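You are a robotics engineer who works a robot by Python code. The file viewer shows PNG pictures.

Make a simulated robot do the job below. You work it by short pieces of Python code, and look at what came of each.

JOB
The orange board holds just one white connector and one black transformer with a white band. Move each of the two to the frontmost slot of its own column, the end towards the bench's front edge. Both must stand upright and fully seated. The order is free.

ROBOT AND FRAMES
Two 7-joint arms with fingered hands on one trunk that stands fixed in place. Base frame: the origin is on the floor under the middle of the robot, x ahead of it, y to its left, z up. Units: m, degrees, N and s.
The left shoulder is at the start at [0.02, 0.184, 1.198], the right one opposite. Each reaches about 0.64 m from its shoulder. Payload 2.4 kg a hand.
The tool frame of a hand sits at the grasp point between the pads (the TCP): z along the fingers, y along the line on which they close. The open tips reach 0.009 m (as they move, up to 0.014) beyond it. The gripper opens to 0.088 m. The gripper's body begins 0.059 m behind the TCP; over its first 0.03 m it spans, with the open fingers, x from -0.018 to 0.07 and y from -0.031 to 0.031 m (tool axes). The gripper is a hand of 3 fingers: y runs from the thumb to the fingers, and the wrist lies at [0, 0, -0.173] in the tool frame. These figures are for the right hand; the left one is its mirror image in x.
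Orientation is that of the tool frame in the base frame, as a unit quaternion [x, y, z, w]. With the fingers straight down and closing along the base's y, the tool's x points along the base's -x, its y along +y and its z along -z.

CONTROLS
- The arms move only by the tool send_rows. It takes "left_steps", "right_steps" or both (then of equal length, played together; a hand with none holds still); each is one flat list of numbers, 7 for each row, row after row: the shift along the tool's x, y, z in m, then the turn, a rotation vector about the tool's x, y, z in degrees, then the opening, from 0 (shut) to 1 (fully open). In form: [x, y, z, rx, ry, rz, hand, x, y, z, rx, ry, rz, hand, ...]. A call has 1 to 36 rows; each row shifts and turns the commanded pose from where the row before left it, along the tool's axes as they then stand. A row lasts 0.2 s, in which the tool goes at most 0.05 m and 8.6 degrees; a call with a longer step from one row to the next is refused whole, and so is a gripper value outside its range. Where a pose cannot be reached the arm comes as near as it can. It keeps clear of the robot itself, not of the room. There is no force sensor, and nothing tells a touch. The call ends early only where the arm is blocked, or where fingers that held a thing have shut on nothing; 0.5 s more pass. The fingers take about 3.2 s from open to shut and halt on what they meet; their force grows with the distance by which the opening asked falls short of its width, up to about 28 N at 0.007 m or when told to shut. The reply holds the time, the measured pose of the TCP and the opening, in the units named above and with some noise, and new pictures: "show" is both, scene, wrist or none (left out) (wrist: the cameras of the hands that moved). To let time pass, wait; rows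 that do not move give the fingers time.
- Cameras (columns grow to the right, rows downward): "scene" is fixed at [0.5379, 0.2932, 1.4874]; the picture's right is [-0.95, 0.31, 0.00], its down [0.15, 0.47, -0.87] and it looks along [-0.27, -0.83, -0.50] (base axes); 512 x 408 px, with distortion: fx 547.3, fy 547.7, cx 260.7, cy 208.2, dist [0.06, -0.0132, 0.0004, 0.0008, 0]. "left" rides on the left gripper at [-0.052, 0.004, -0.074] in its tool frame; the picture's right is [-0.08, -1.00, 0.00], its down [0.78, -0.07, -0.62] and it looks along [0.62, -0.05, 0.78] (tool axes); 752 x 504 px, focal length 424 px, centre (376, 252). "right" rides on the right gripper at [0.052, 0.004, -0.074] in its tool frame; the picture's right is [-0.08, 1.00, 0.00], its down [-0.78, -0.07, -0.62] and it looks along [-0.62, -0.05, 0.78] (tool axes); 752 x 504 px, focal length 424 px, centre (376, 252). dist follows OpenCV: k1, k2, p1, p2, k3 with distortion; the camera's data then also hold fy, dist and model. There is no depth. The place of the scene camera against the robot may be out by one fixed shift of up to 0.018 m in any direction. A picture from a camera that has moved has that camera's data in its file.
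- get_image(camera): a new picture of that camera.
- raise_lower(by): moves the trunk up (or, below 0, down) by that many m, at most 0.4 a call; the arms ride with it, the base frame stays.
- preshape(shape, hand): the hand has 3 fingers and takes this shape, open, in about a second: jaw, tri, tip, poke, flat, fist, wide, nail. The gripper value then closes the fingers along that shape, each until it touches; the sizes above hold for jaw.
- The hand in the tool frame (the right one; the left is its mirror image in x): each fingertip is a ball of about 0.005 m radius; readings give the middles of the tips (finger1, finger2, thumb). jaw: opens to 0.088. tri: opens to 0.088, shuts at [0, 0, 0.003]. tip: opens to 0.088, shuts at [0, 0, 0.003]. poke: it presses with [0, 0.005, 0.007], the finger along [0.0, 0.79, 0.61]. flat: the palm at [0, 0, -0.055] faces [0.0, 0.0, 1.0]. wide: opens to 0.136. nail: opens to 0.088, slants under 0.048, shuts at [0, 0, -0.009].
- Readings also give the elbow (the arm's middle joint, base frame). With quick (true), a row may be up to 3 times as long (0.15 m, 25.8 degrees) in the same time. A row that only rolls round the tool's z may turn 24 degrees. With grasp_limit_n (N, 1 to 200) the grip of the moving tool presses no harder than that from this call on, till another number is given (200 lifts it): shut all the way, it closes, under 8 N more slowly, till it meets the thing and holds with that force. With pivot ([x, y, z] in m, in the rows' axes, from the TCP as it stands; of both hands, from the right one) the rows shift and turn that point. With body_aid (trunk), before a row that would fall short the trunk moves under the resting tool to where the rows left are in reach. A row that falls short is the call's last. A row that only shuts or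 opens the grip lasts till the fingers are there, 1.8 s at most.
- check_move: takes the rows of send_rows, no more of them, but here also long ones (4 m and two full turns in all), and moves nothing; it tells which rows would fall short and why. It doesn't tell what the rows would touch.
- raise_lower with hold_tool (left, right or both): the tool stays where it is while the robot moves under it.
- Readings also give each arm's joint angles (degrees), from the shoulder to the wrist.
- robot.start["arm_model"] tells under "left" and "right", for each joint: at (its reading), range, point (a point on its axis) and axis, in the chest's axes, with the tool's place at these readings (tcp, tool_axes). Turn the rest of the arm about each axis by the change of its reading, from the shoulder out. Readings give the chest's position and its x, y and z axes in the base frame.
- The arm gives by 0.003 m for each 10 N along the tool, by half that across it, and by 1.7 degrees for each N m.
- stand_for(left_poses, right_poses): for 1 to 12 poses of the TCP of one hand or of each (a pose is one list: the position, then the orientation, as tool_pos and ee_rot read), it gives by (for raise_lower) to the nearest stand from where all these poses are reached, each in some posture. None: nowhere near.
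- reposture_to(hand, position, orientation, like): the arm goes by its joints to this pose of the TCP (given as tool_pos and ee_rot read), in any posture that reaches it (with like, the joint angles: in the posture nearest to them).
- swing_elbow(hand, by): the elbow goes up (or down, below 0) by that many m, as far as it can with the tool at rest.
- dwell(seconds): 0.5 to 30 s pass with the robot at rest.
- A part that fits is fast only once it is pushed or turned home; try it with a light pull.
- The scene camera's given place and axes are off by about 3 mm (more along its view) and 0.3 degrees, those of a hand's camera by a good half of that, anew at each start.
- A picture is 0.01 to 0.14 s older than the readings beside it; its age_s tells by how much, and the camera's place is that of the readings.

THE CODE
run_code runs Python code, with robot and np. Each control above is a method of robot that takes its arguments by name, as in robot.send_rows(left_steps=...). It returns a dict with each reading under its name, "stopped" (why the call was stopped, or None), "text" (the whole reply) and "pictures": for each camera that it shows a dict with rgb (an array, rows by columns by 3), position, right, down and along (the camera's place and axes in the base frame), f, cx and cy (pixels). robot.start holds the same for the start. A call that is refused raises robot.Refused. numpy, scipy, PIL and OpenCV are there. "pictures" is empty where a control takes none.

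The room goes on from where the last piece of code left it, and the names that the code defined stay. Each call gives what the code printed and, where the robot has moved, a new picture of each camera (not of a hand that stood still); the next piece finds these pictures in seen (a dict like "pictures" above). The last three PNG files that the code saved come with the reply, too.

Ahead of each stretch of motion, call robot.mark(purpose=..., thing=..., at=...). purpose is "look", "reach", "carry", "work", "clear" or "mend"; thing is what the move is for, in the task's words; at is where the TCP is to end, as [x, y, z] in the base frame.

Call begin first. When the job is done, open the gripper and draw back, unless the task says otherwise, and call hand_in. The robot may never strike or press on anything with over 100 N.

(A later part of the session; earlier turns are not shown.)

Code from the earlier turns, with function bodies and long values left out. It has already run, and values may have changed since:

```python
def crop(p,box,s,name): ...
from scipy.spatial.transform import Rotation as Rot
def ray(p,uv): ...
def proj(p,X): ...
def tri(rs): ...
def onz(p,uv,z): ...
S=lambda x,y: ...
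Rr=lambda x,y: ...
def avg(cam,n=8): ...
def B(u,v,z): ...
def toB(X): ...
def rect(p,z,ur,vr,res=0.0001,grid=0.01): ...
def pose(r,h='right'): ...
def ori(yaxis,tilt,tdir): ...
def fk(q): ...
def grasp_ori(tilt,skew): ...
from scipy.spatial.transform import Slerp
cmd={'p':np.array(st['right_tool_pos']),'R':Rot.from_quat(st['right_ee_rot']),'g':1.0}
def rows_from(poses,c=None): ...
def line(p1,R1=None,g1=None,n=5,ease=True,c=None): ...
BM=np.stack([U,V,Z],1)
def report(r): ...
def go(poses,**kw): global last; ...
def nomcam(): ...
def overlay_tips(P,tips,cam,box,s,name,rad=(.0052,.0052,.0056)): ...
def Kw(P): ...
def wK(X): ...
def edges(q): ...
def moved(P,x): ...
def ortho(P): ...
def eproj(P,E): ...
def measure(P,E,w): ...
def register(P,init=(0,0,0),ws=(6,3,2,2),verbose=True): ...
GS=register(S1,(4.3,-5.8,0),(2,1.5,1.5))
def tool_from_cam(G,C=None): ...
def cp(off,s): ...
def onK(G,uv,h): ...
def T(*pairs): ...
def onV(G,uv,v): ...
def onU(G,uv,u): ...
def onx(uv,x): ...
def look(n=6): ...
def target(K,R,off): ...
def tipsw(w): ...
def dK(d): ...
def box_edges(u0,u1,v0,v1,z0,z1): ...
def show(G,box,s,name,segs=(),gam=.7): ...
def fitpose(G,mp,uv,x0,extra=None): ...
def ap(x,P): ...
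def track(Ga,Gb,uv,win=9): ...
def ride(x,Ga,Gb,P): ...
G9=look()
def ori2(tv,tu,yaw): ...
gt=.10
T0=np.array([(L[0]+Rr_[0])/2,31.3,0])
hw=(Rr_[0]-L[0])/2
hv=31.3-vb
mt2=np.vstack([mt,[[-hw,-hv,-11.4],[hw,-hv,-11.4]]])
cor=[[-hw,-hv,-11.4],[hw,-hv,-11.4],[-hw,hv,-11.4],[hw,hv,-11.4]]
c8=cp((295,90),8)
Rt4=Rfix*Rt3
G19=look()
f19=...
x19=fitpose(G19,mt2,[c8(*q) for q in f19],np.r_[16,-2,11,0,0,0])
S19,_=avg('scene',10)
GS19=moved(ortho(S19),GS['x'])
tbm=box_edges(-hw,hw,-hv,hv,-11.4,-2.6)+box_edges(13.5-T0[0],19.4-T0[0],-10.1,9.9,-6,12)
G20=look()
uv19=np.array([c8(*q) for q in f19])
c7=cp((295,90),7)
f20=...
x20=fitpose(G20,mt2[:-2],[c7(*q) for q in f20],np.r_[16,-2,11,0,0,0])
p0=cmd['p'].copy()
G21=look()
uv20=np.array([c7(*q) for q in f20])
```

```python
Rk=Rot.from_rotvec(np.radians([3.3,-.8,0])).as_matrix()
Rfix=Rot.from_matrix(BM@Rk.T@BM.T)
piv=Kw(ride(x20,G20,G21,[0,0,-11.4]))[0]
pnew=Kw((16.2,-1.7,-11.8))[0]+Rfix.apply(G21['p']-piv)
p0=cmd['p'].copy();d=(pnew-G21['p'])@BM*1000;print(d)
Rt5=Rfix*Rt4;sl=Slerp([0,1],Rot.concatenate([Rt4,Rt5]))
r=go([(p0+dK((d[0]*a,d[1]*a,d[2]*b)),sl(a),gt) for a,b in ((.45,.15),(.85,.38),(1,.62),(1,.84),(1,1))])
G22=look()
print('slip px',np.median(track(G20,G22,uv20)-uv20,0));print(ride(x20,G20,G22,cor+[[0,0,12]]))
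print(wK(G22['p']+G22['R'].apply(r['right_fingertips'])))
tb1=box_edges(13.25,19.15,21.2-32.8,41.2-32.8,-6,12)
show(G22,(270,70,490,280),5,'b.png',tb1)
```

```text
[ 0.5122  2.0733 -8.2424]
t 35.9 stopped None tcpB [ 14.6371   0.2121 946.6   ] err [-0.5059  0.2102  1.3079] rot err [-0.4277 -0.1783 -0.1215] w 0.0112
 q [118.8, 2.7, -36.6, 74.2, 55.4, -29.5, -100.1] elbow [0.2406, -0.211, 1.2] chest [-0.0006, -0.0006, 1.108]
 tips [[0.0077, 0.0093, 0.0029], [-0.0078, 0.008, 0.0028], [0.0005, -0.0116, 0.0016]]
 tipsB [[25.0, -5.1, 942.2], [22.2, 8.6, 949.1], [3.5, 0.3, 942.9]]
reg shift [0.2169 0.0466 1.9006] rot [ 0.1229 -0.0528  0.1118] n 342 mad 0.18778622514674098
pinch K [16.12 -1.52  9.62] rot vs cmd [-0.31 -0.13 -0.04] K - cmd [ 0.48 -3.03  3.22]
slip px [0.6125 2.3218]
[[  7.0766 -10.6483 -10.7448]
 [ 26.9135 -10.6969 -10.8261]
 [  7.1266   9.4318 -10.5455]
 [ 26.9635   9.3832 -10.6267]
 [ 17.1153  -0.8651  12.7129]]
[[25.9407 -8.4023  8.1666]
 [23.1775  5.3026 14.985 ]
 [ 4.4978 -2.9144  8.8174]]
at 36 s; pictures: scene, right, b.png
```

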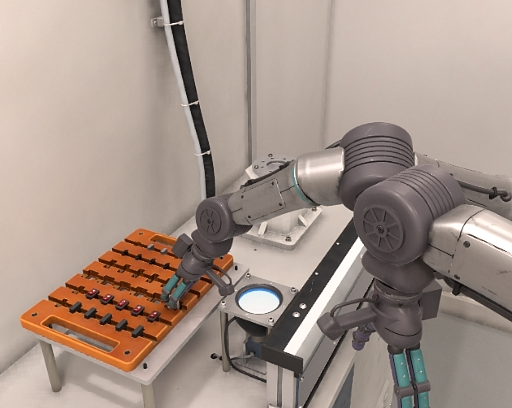

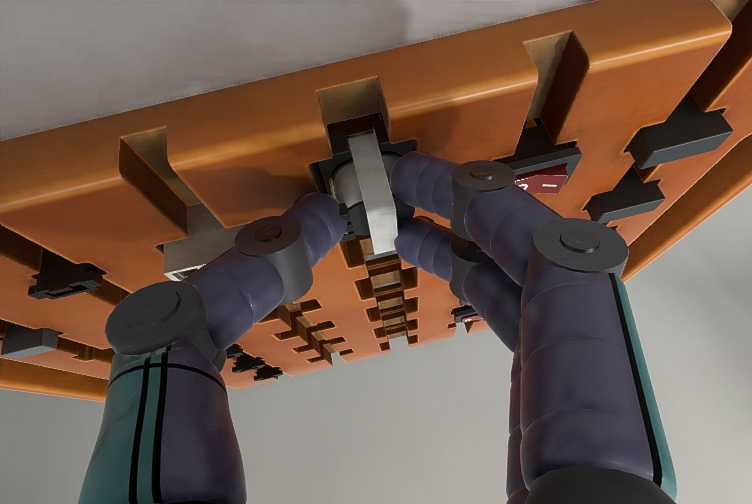

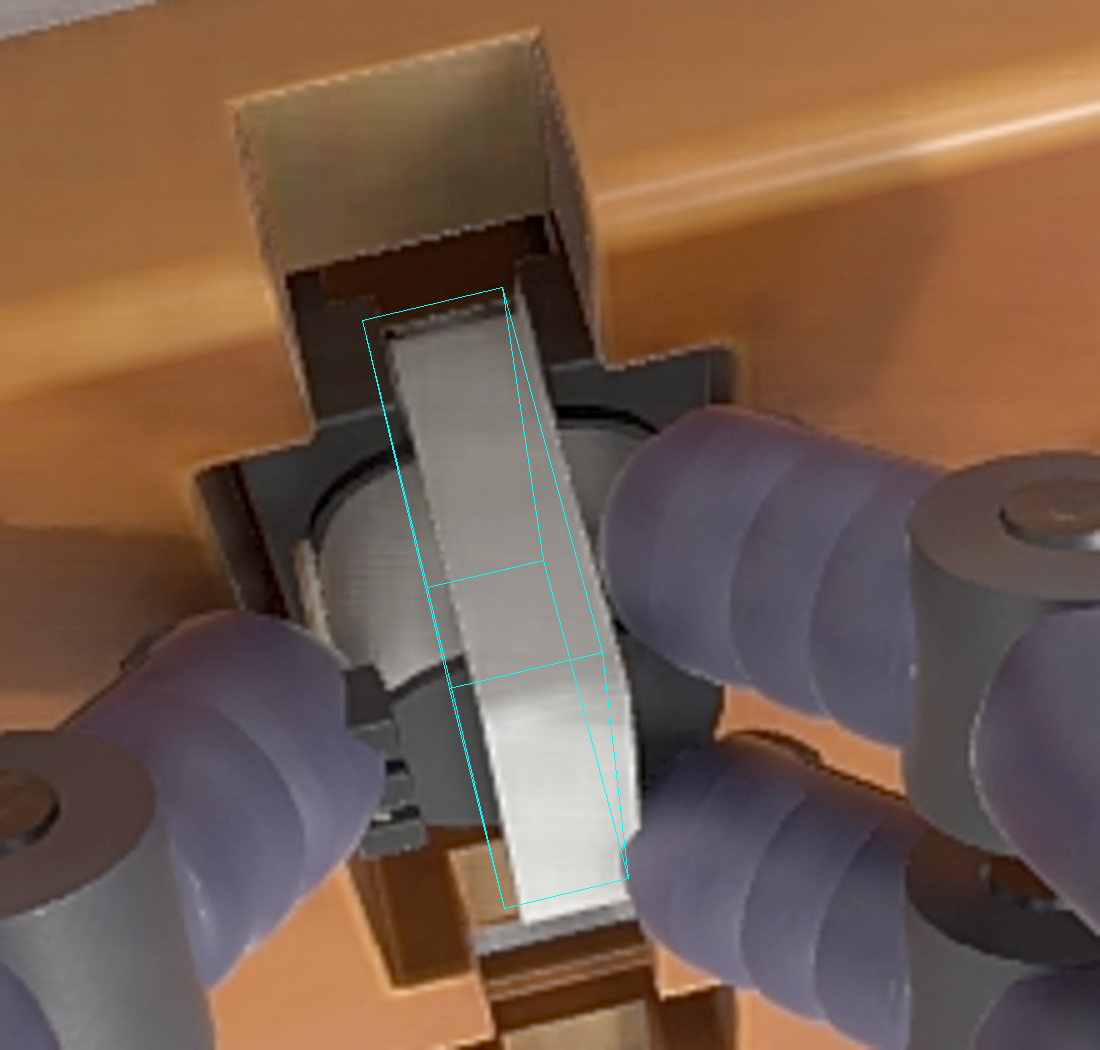

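```python
p1=cmd['p']+dK((-.3,-.2,-1.3))
r=go([(p1,Rt5,gt)])
robot.mark(purpose='clear',thing='black transformer with a white band',at=list(p1+dK((-10,-25,75))))
r=go([(p1,Rt5,.25),(p1,Rt5,.25)])
G23=look()
print(wK(G23['p']+G23['R'].apply(r['right_fingertips'])))
show(G23,(295,90,435,265),8,'a.png',gam=.55)
show(G23,(270,70,490,280),5,'b.png',tb1)
```

```text
t 36.6 stopped None tcpB [ 14.4957   0.2121 946.3   ] err [-0.3473  0.4102  2.3079] rot err [-0.4277 -0.1783 -0.1215] w 0.0117
 q [118.7, 2.7, -36.6, 74.2, 55.4, -29.4, -100.1] elbow [0.2406, -0.211, 1.2] chest [-0.0006, -0.0006, 1.108]
 tips [[0.0077, 0.0093, 0.0029], [-0.0078, 0.008, 0.0028], [0.0005, -0.0116, 0.0016]]
 tipsB [[24.8, -5.1, 941.9], [22.0, 8.6, 948.8], [3.4, 0.3, 942.6]]
t 37.9 stopped None tcpB [ 14.9907   0.2828 946.1   ] err [0.1477 0.481  2.1079] rot err [-0.4277 -0.1783 -0.1215] w 0.0217
 q [118.6, 2.6, -36.6, 74.1, 55.4, -29.4, -99.9] elbow [0.2406, -0.211, 1.2] chest [-0.0005, -0.0003, 1.108]
 tips [[0.0082, 0.0143, 0.0027], [-0.0078, 0.0135, 0.0027], [0.0003, -0.0151, 0.001]]
 tipsB [[30.3, -5.5, 942.6], [27.9, 8.7, 949.7], [0.3, 0.2, 942.4]]
reg shift [ 1.1983 -0.2258  1.5405] rot [0.1303 0.0398 0.1607] n 381 mad 0.18235712721492187
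pinch K [17.17 -1.51  9.28] rot vs cmd [-0.4  -0.12  0.05] K - cmd [ 1.82 -2.83  4.18]
[[31.91   -8.8806  8.6646]
 [29.627   5.3143 15.7311]
 [ 1.9861 -3.0342  8.4684]]
at 38 s; pictures: scene, right, a.png, b.png
```

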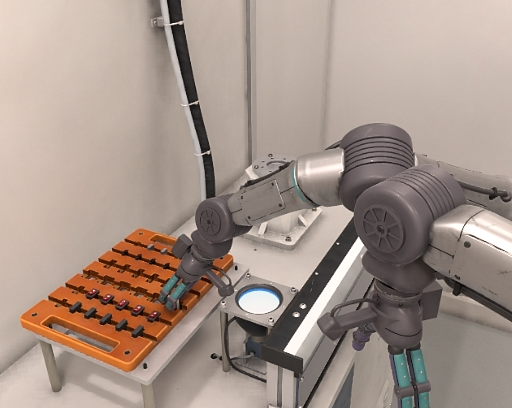

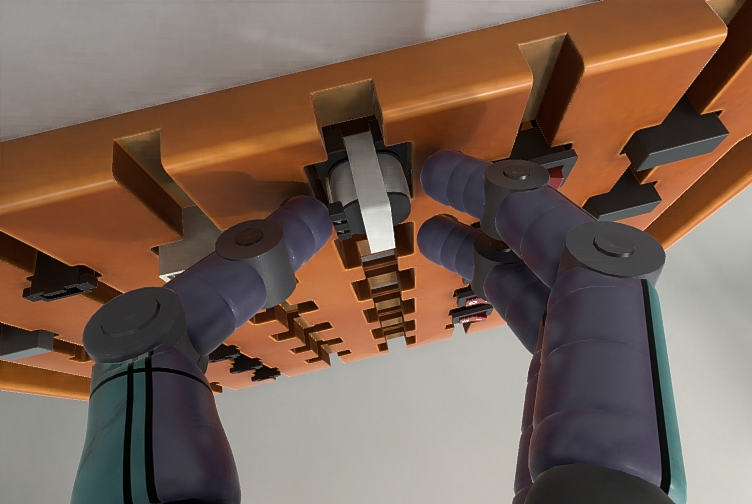

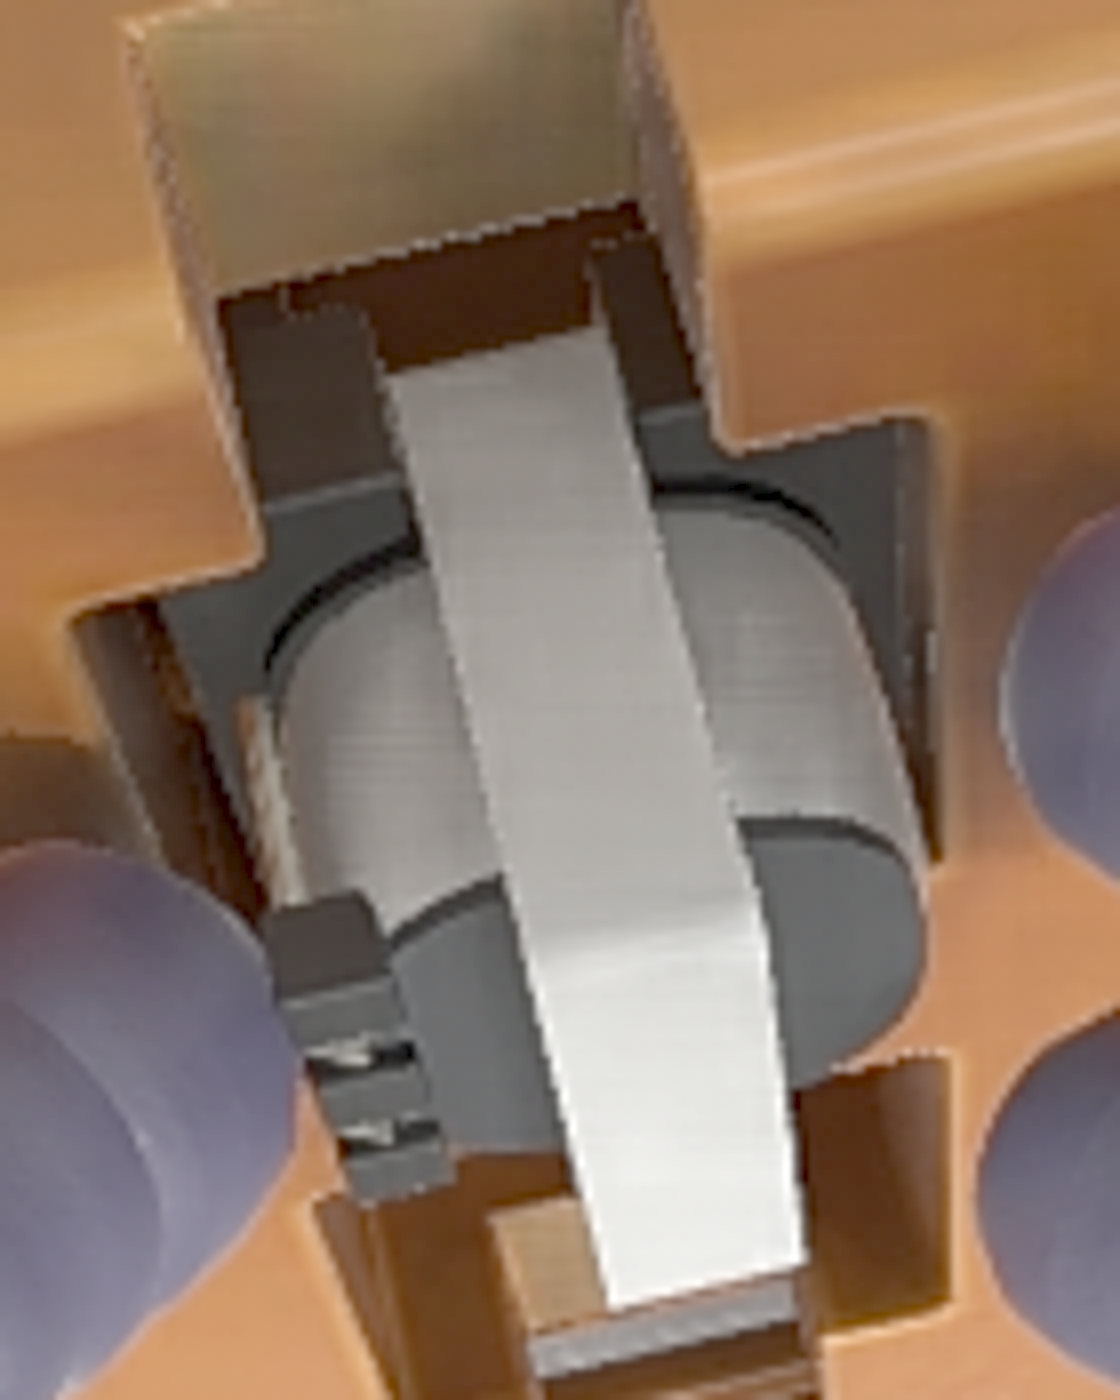

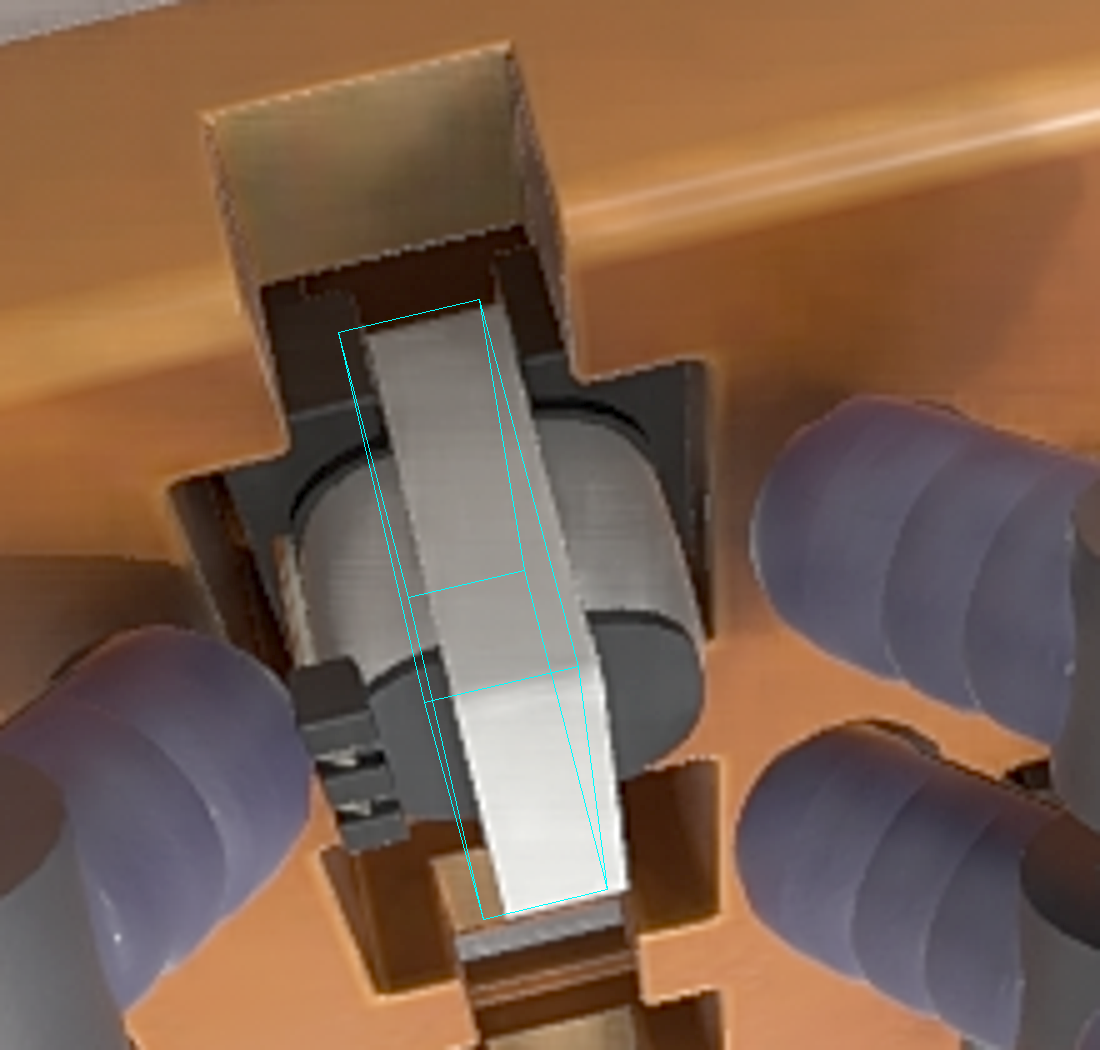

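```python
f23=[(385,378),(605,325),(610,1312),(754,900),(524,950),(358,1207),(455,1183),(393,972),(364,888),(637,420),(406,472)]
x23=fitpose(G23,mt2[:11],[c8(*q) for q in f23],np.r_[16,-2,0,0,0,0])
p0=cmd['p'].copy()
Re=ori2(18,4,3);sl=Slerp([0,1],Rot.concatenate([Rt5,Re]))
path=[(p0+dK(d),sl(s),g) for d,s,g in (((-1.2,0,.3),0,.30),((-2,0,2),0,.34),((-2,0,7),0,.38),((-2,-1,15),0,.43),((-4,-3,27),.1,.49),((-7,-7,42),.25,.55),((-10,-13,58),.42,.61),((-13,-20,74),.6,.67),((-16,-28,88),.75,.73),((-18,-36,99),.87,.79),((-19,-43,106),.95,.86),((-20,-48,109),.99,.93),((-20,-50,110),1,1))]
c=robot.check_move(right_steps=rows_from(path))['text'];print(c)
if c.startswith('every') and abs(x23[2])<.8:
    r=go(path)
    G24=look()
    S24,_=avg('scene',10)
    GS24=register(S24,(-3.7,-4,-6.3),(2,1.5,1.5))
    crop(S24,(10,210,260,390),5,'a.png')
    show(G24,(230,0,530,180),4,'b.png',[(ap(x23,a),ap(x23,b)) for a,b in tbm[12:]],gam=.9)
```

```text
pose [17.28 -1.25  0.27  1.56 -0.05 -0.56] sd [0.05 0.27 0.19 0.38 0.28 0.29] rms 0.44
every row is in reach
right fingertips at the last pose, as now bent (base frame): [[0.42, -0.338, 1.051], [0.429, -0.351, 1.056], [0.402, -0.364, 1.053]]
t 41.0 stopped None tcpB [  -4.3134  -49.851  1054.4   ] err [0.8437 0.3471 0.4079] rot err [-0.1978  0.1267  0.0727] w 0.0873
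 q [133.9, -6.8, -47.9, 78.7, 43.4, -55.8, -90.3] elbow [0.2079, -0.1756, 1.2606] chest [-0.0008, 0.0002, 1.1068]
 tips [[0.0084, 0.0487, 0.0041], [-0.0077, 0.0496, 0.0034], [-0.0008, -0.0492, 0.0029]]
 tipsB [[45.0, -54.1, 1052.3], [44.7, -39.0, 1057.9], [-53.1, -50.7, 1047.5]]
reg shift [ 1.2814 -0.4853  0.0305] rot [0.0019 0.0829 0.1134] n 627 mad 0.16889097919776286
pinch K [ -3.69 -53.19 117.57] rot vs cmd [-0.25  0.23  0.11] K - cmd [ 1.24 -4.02  2.7 ]
reg shift [-3.7244 -3.9473 -5.7159] rot [-0.1409  0.1375  0.1237] n 577 mad 0.14154354778028833
at 41 s; pictures: scene, right, a.png, b.png
```

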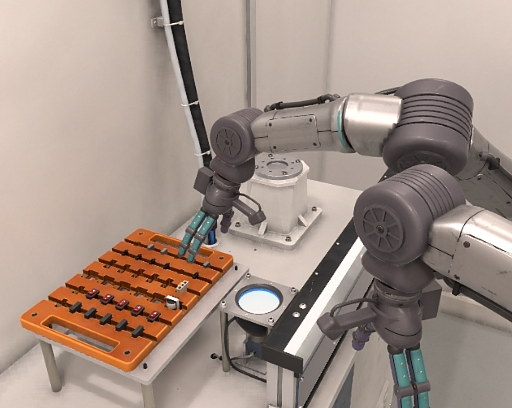

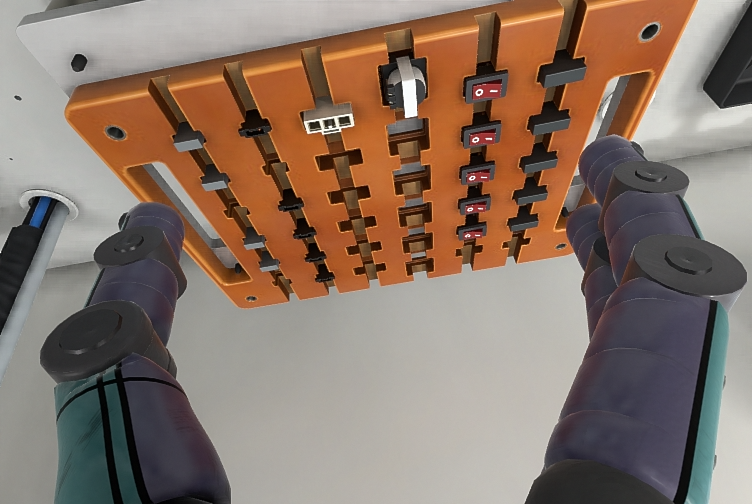

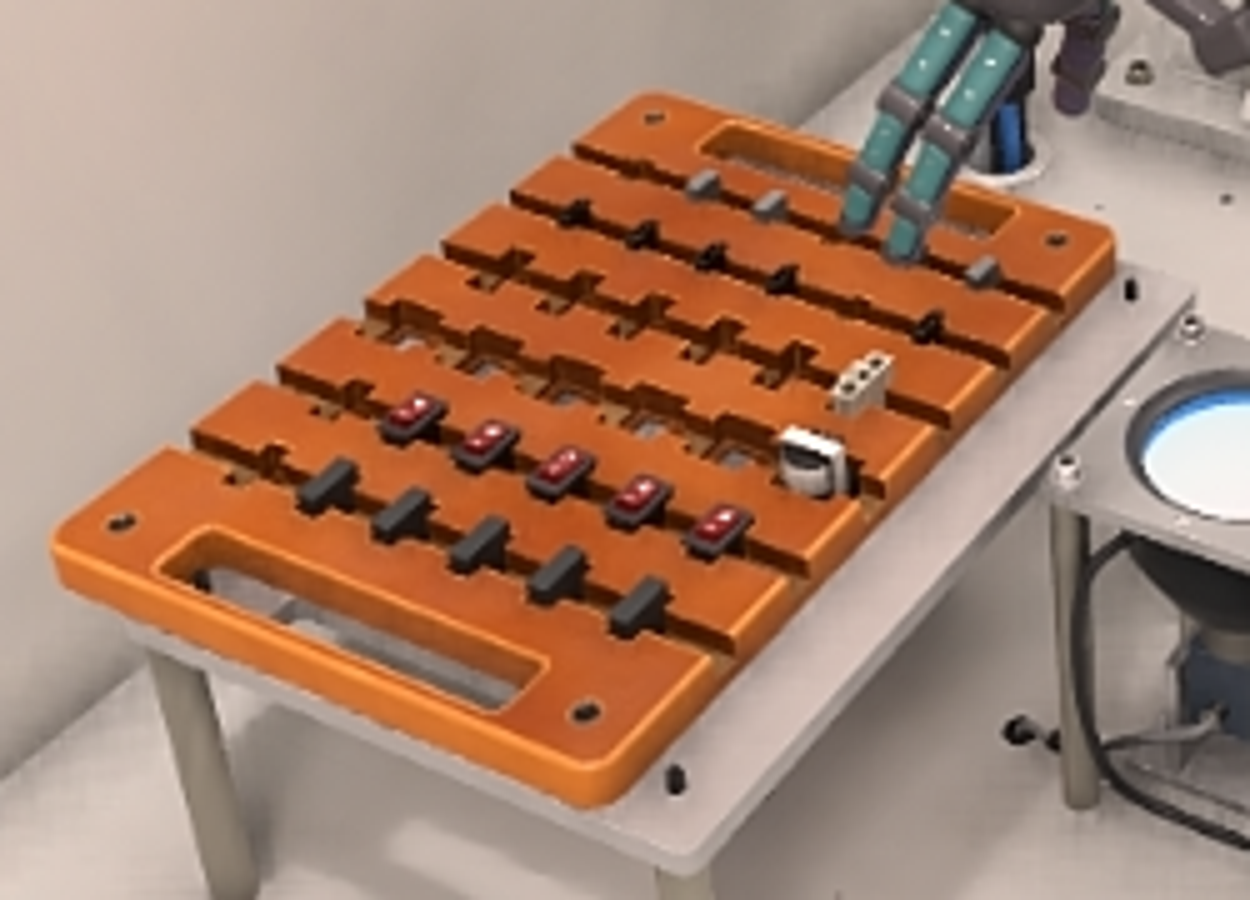

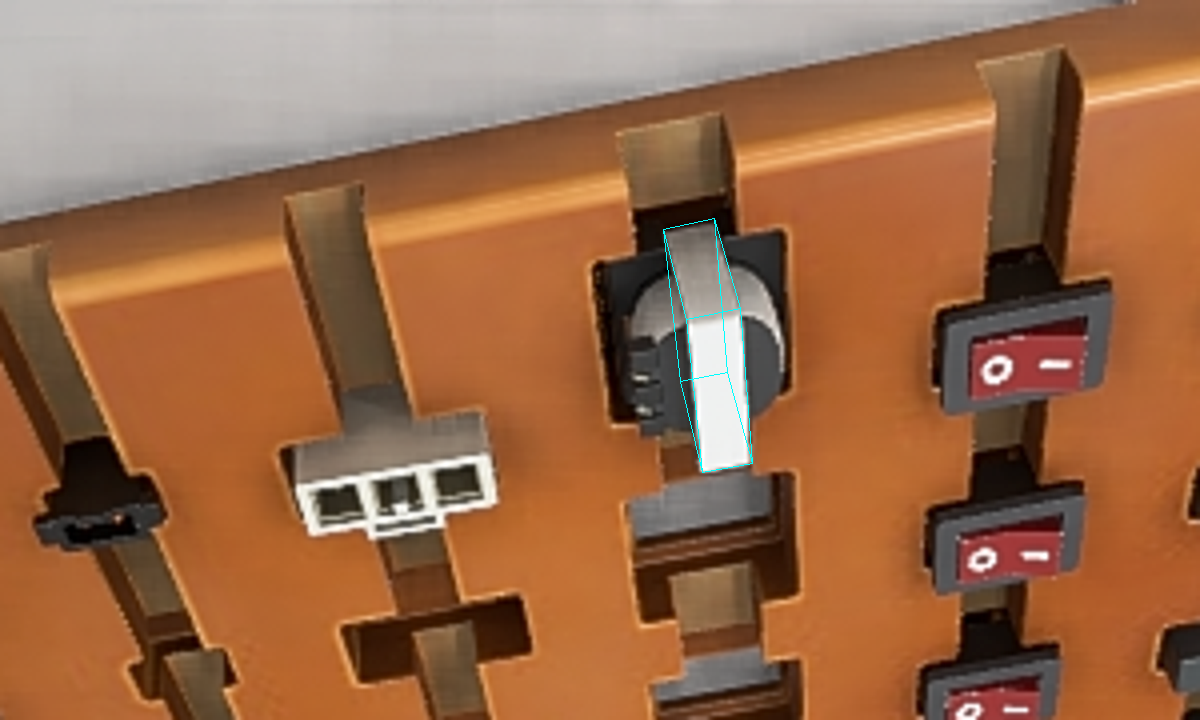

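```python
c9=cp((230,0),4);ca=cp((10,210),5)
print('conn L',T((G24,c9(336,503)),(GS24,ca(877,361))),'R',T((G24,c9(459,481)),(GS24,ca(848,385))))
print('tr top',T((G24,c9(720,395)),(GS24,ca(813,438))))
print('tr back corners',T((G24,c9(702,472)),(G23,c8(610,1312))),T((G24,c9(751,465)),(G23,c8(808,1262))))
print('tr front band bottom',T((G24,c9(665,231)),(G23,c8(385,378))),T((G24,c9(714,220)),(G23,c8(605,325))))
show(G24,(290,40,450,150),8,'a.png',gam=.8)
```

```text
conn L (array([-28.8091,   6.6544,   8.3332]), np.float64(0.15)) R (array([-13.966 ,   7.1304,   8.5693]), np.float64(0.58))
tr top (array([17.0625, -1.884 , 13.4251]), np.float64(0.42))
tr back corners (array([14.3272,  8.5132, 12.2817]), np.float64(0.04)) (array([20.1996,  9.1109, 11.9216]), np.float64(0.0))
tr front band bottom (array([ 14.351 , -10.7047,  -6.2099]), np.float64(0.07)) (array([ 20.0846, -10.9987,  -6.0169]), np.float64(0.03))
at 41 s; pictures: a.png
```

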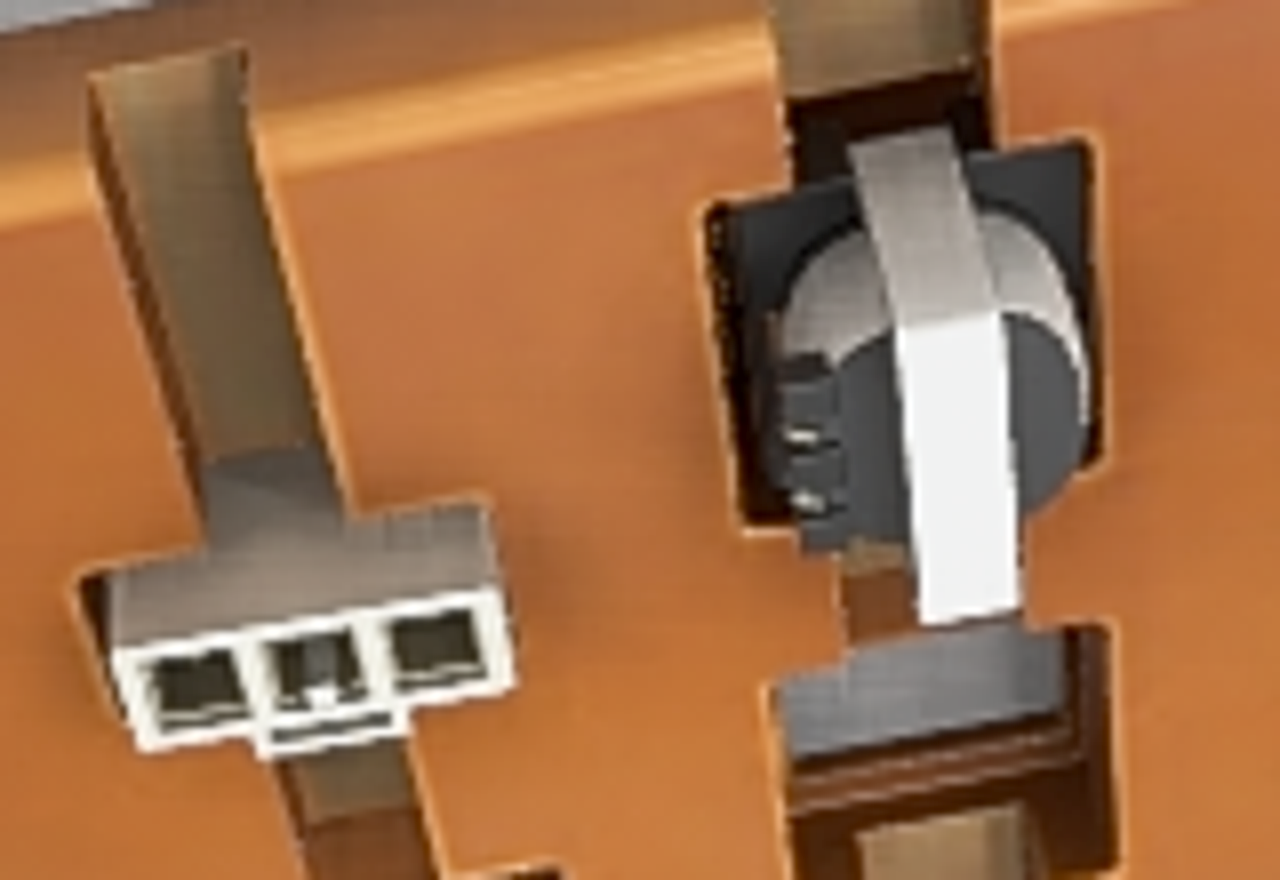

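```python
cA=cp((250,70),5);cB=cp((290,40),8)
for a,b in (((325,703),(110,650)),((875,547),(503,582)),((903,650),(518,690)),((392,793),(139,755))):
    print(T((G9,cA(*a)),(G24,cB(*b))))
```

```text
(array([-32.7366,   3.1462,   8.0924]), np.float64(0.11))
(array([-9.7034,  3.4566,  8.061 ]), np.float64(0.23))
(array([-10.1356,  12.2714,   6.8855]), np.float64(0.12))
(array([-33.2686,  11.5525,   7.3753]), np.float64(0.1))
at 41 s; pictures: none, as the robot has not moved
```

Request:
hand_in()

```text
Handed in.
```

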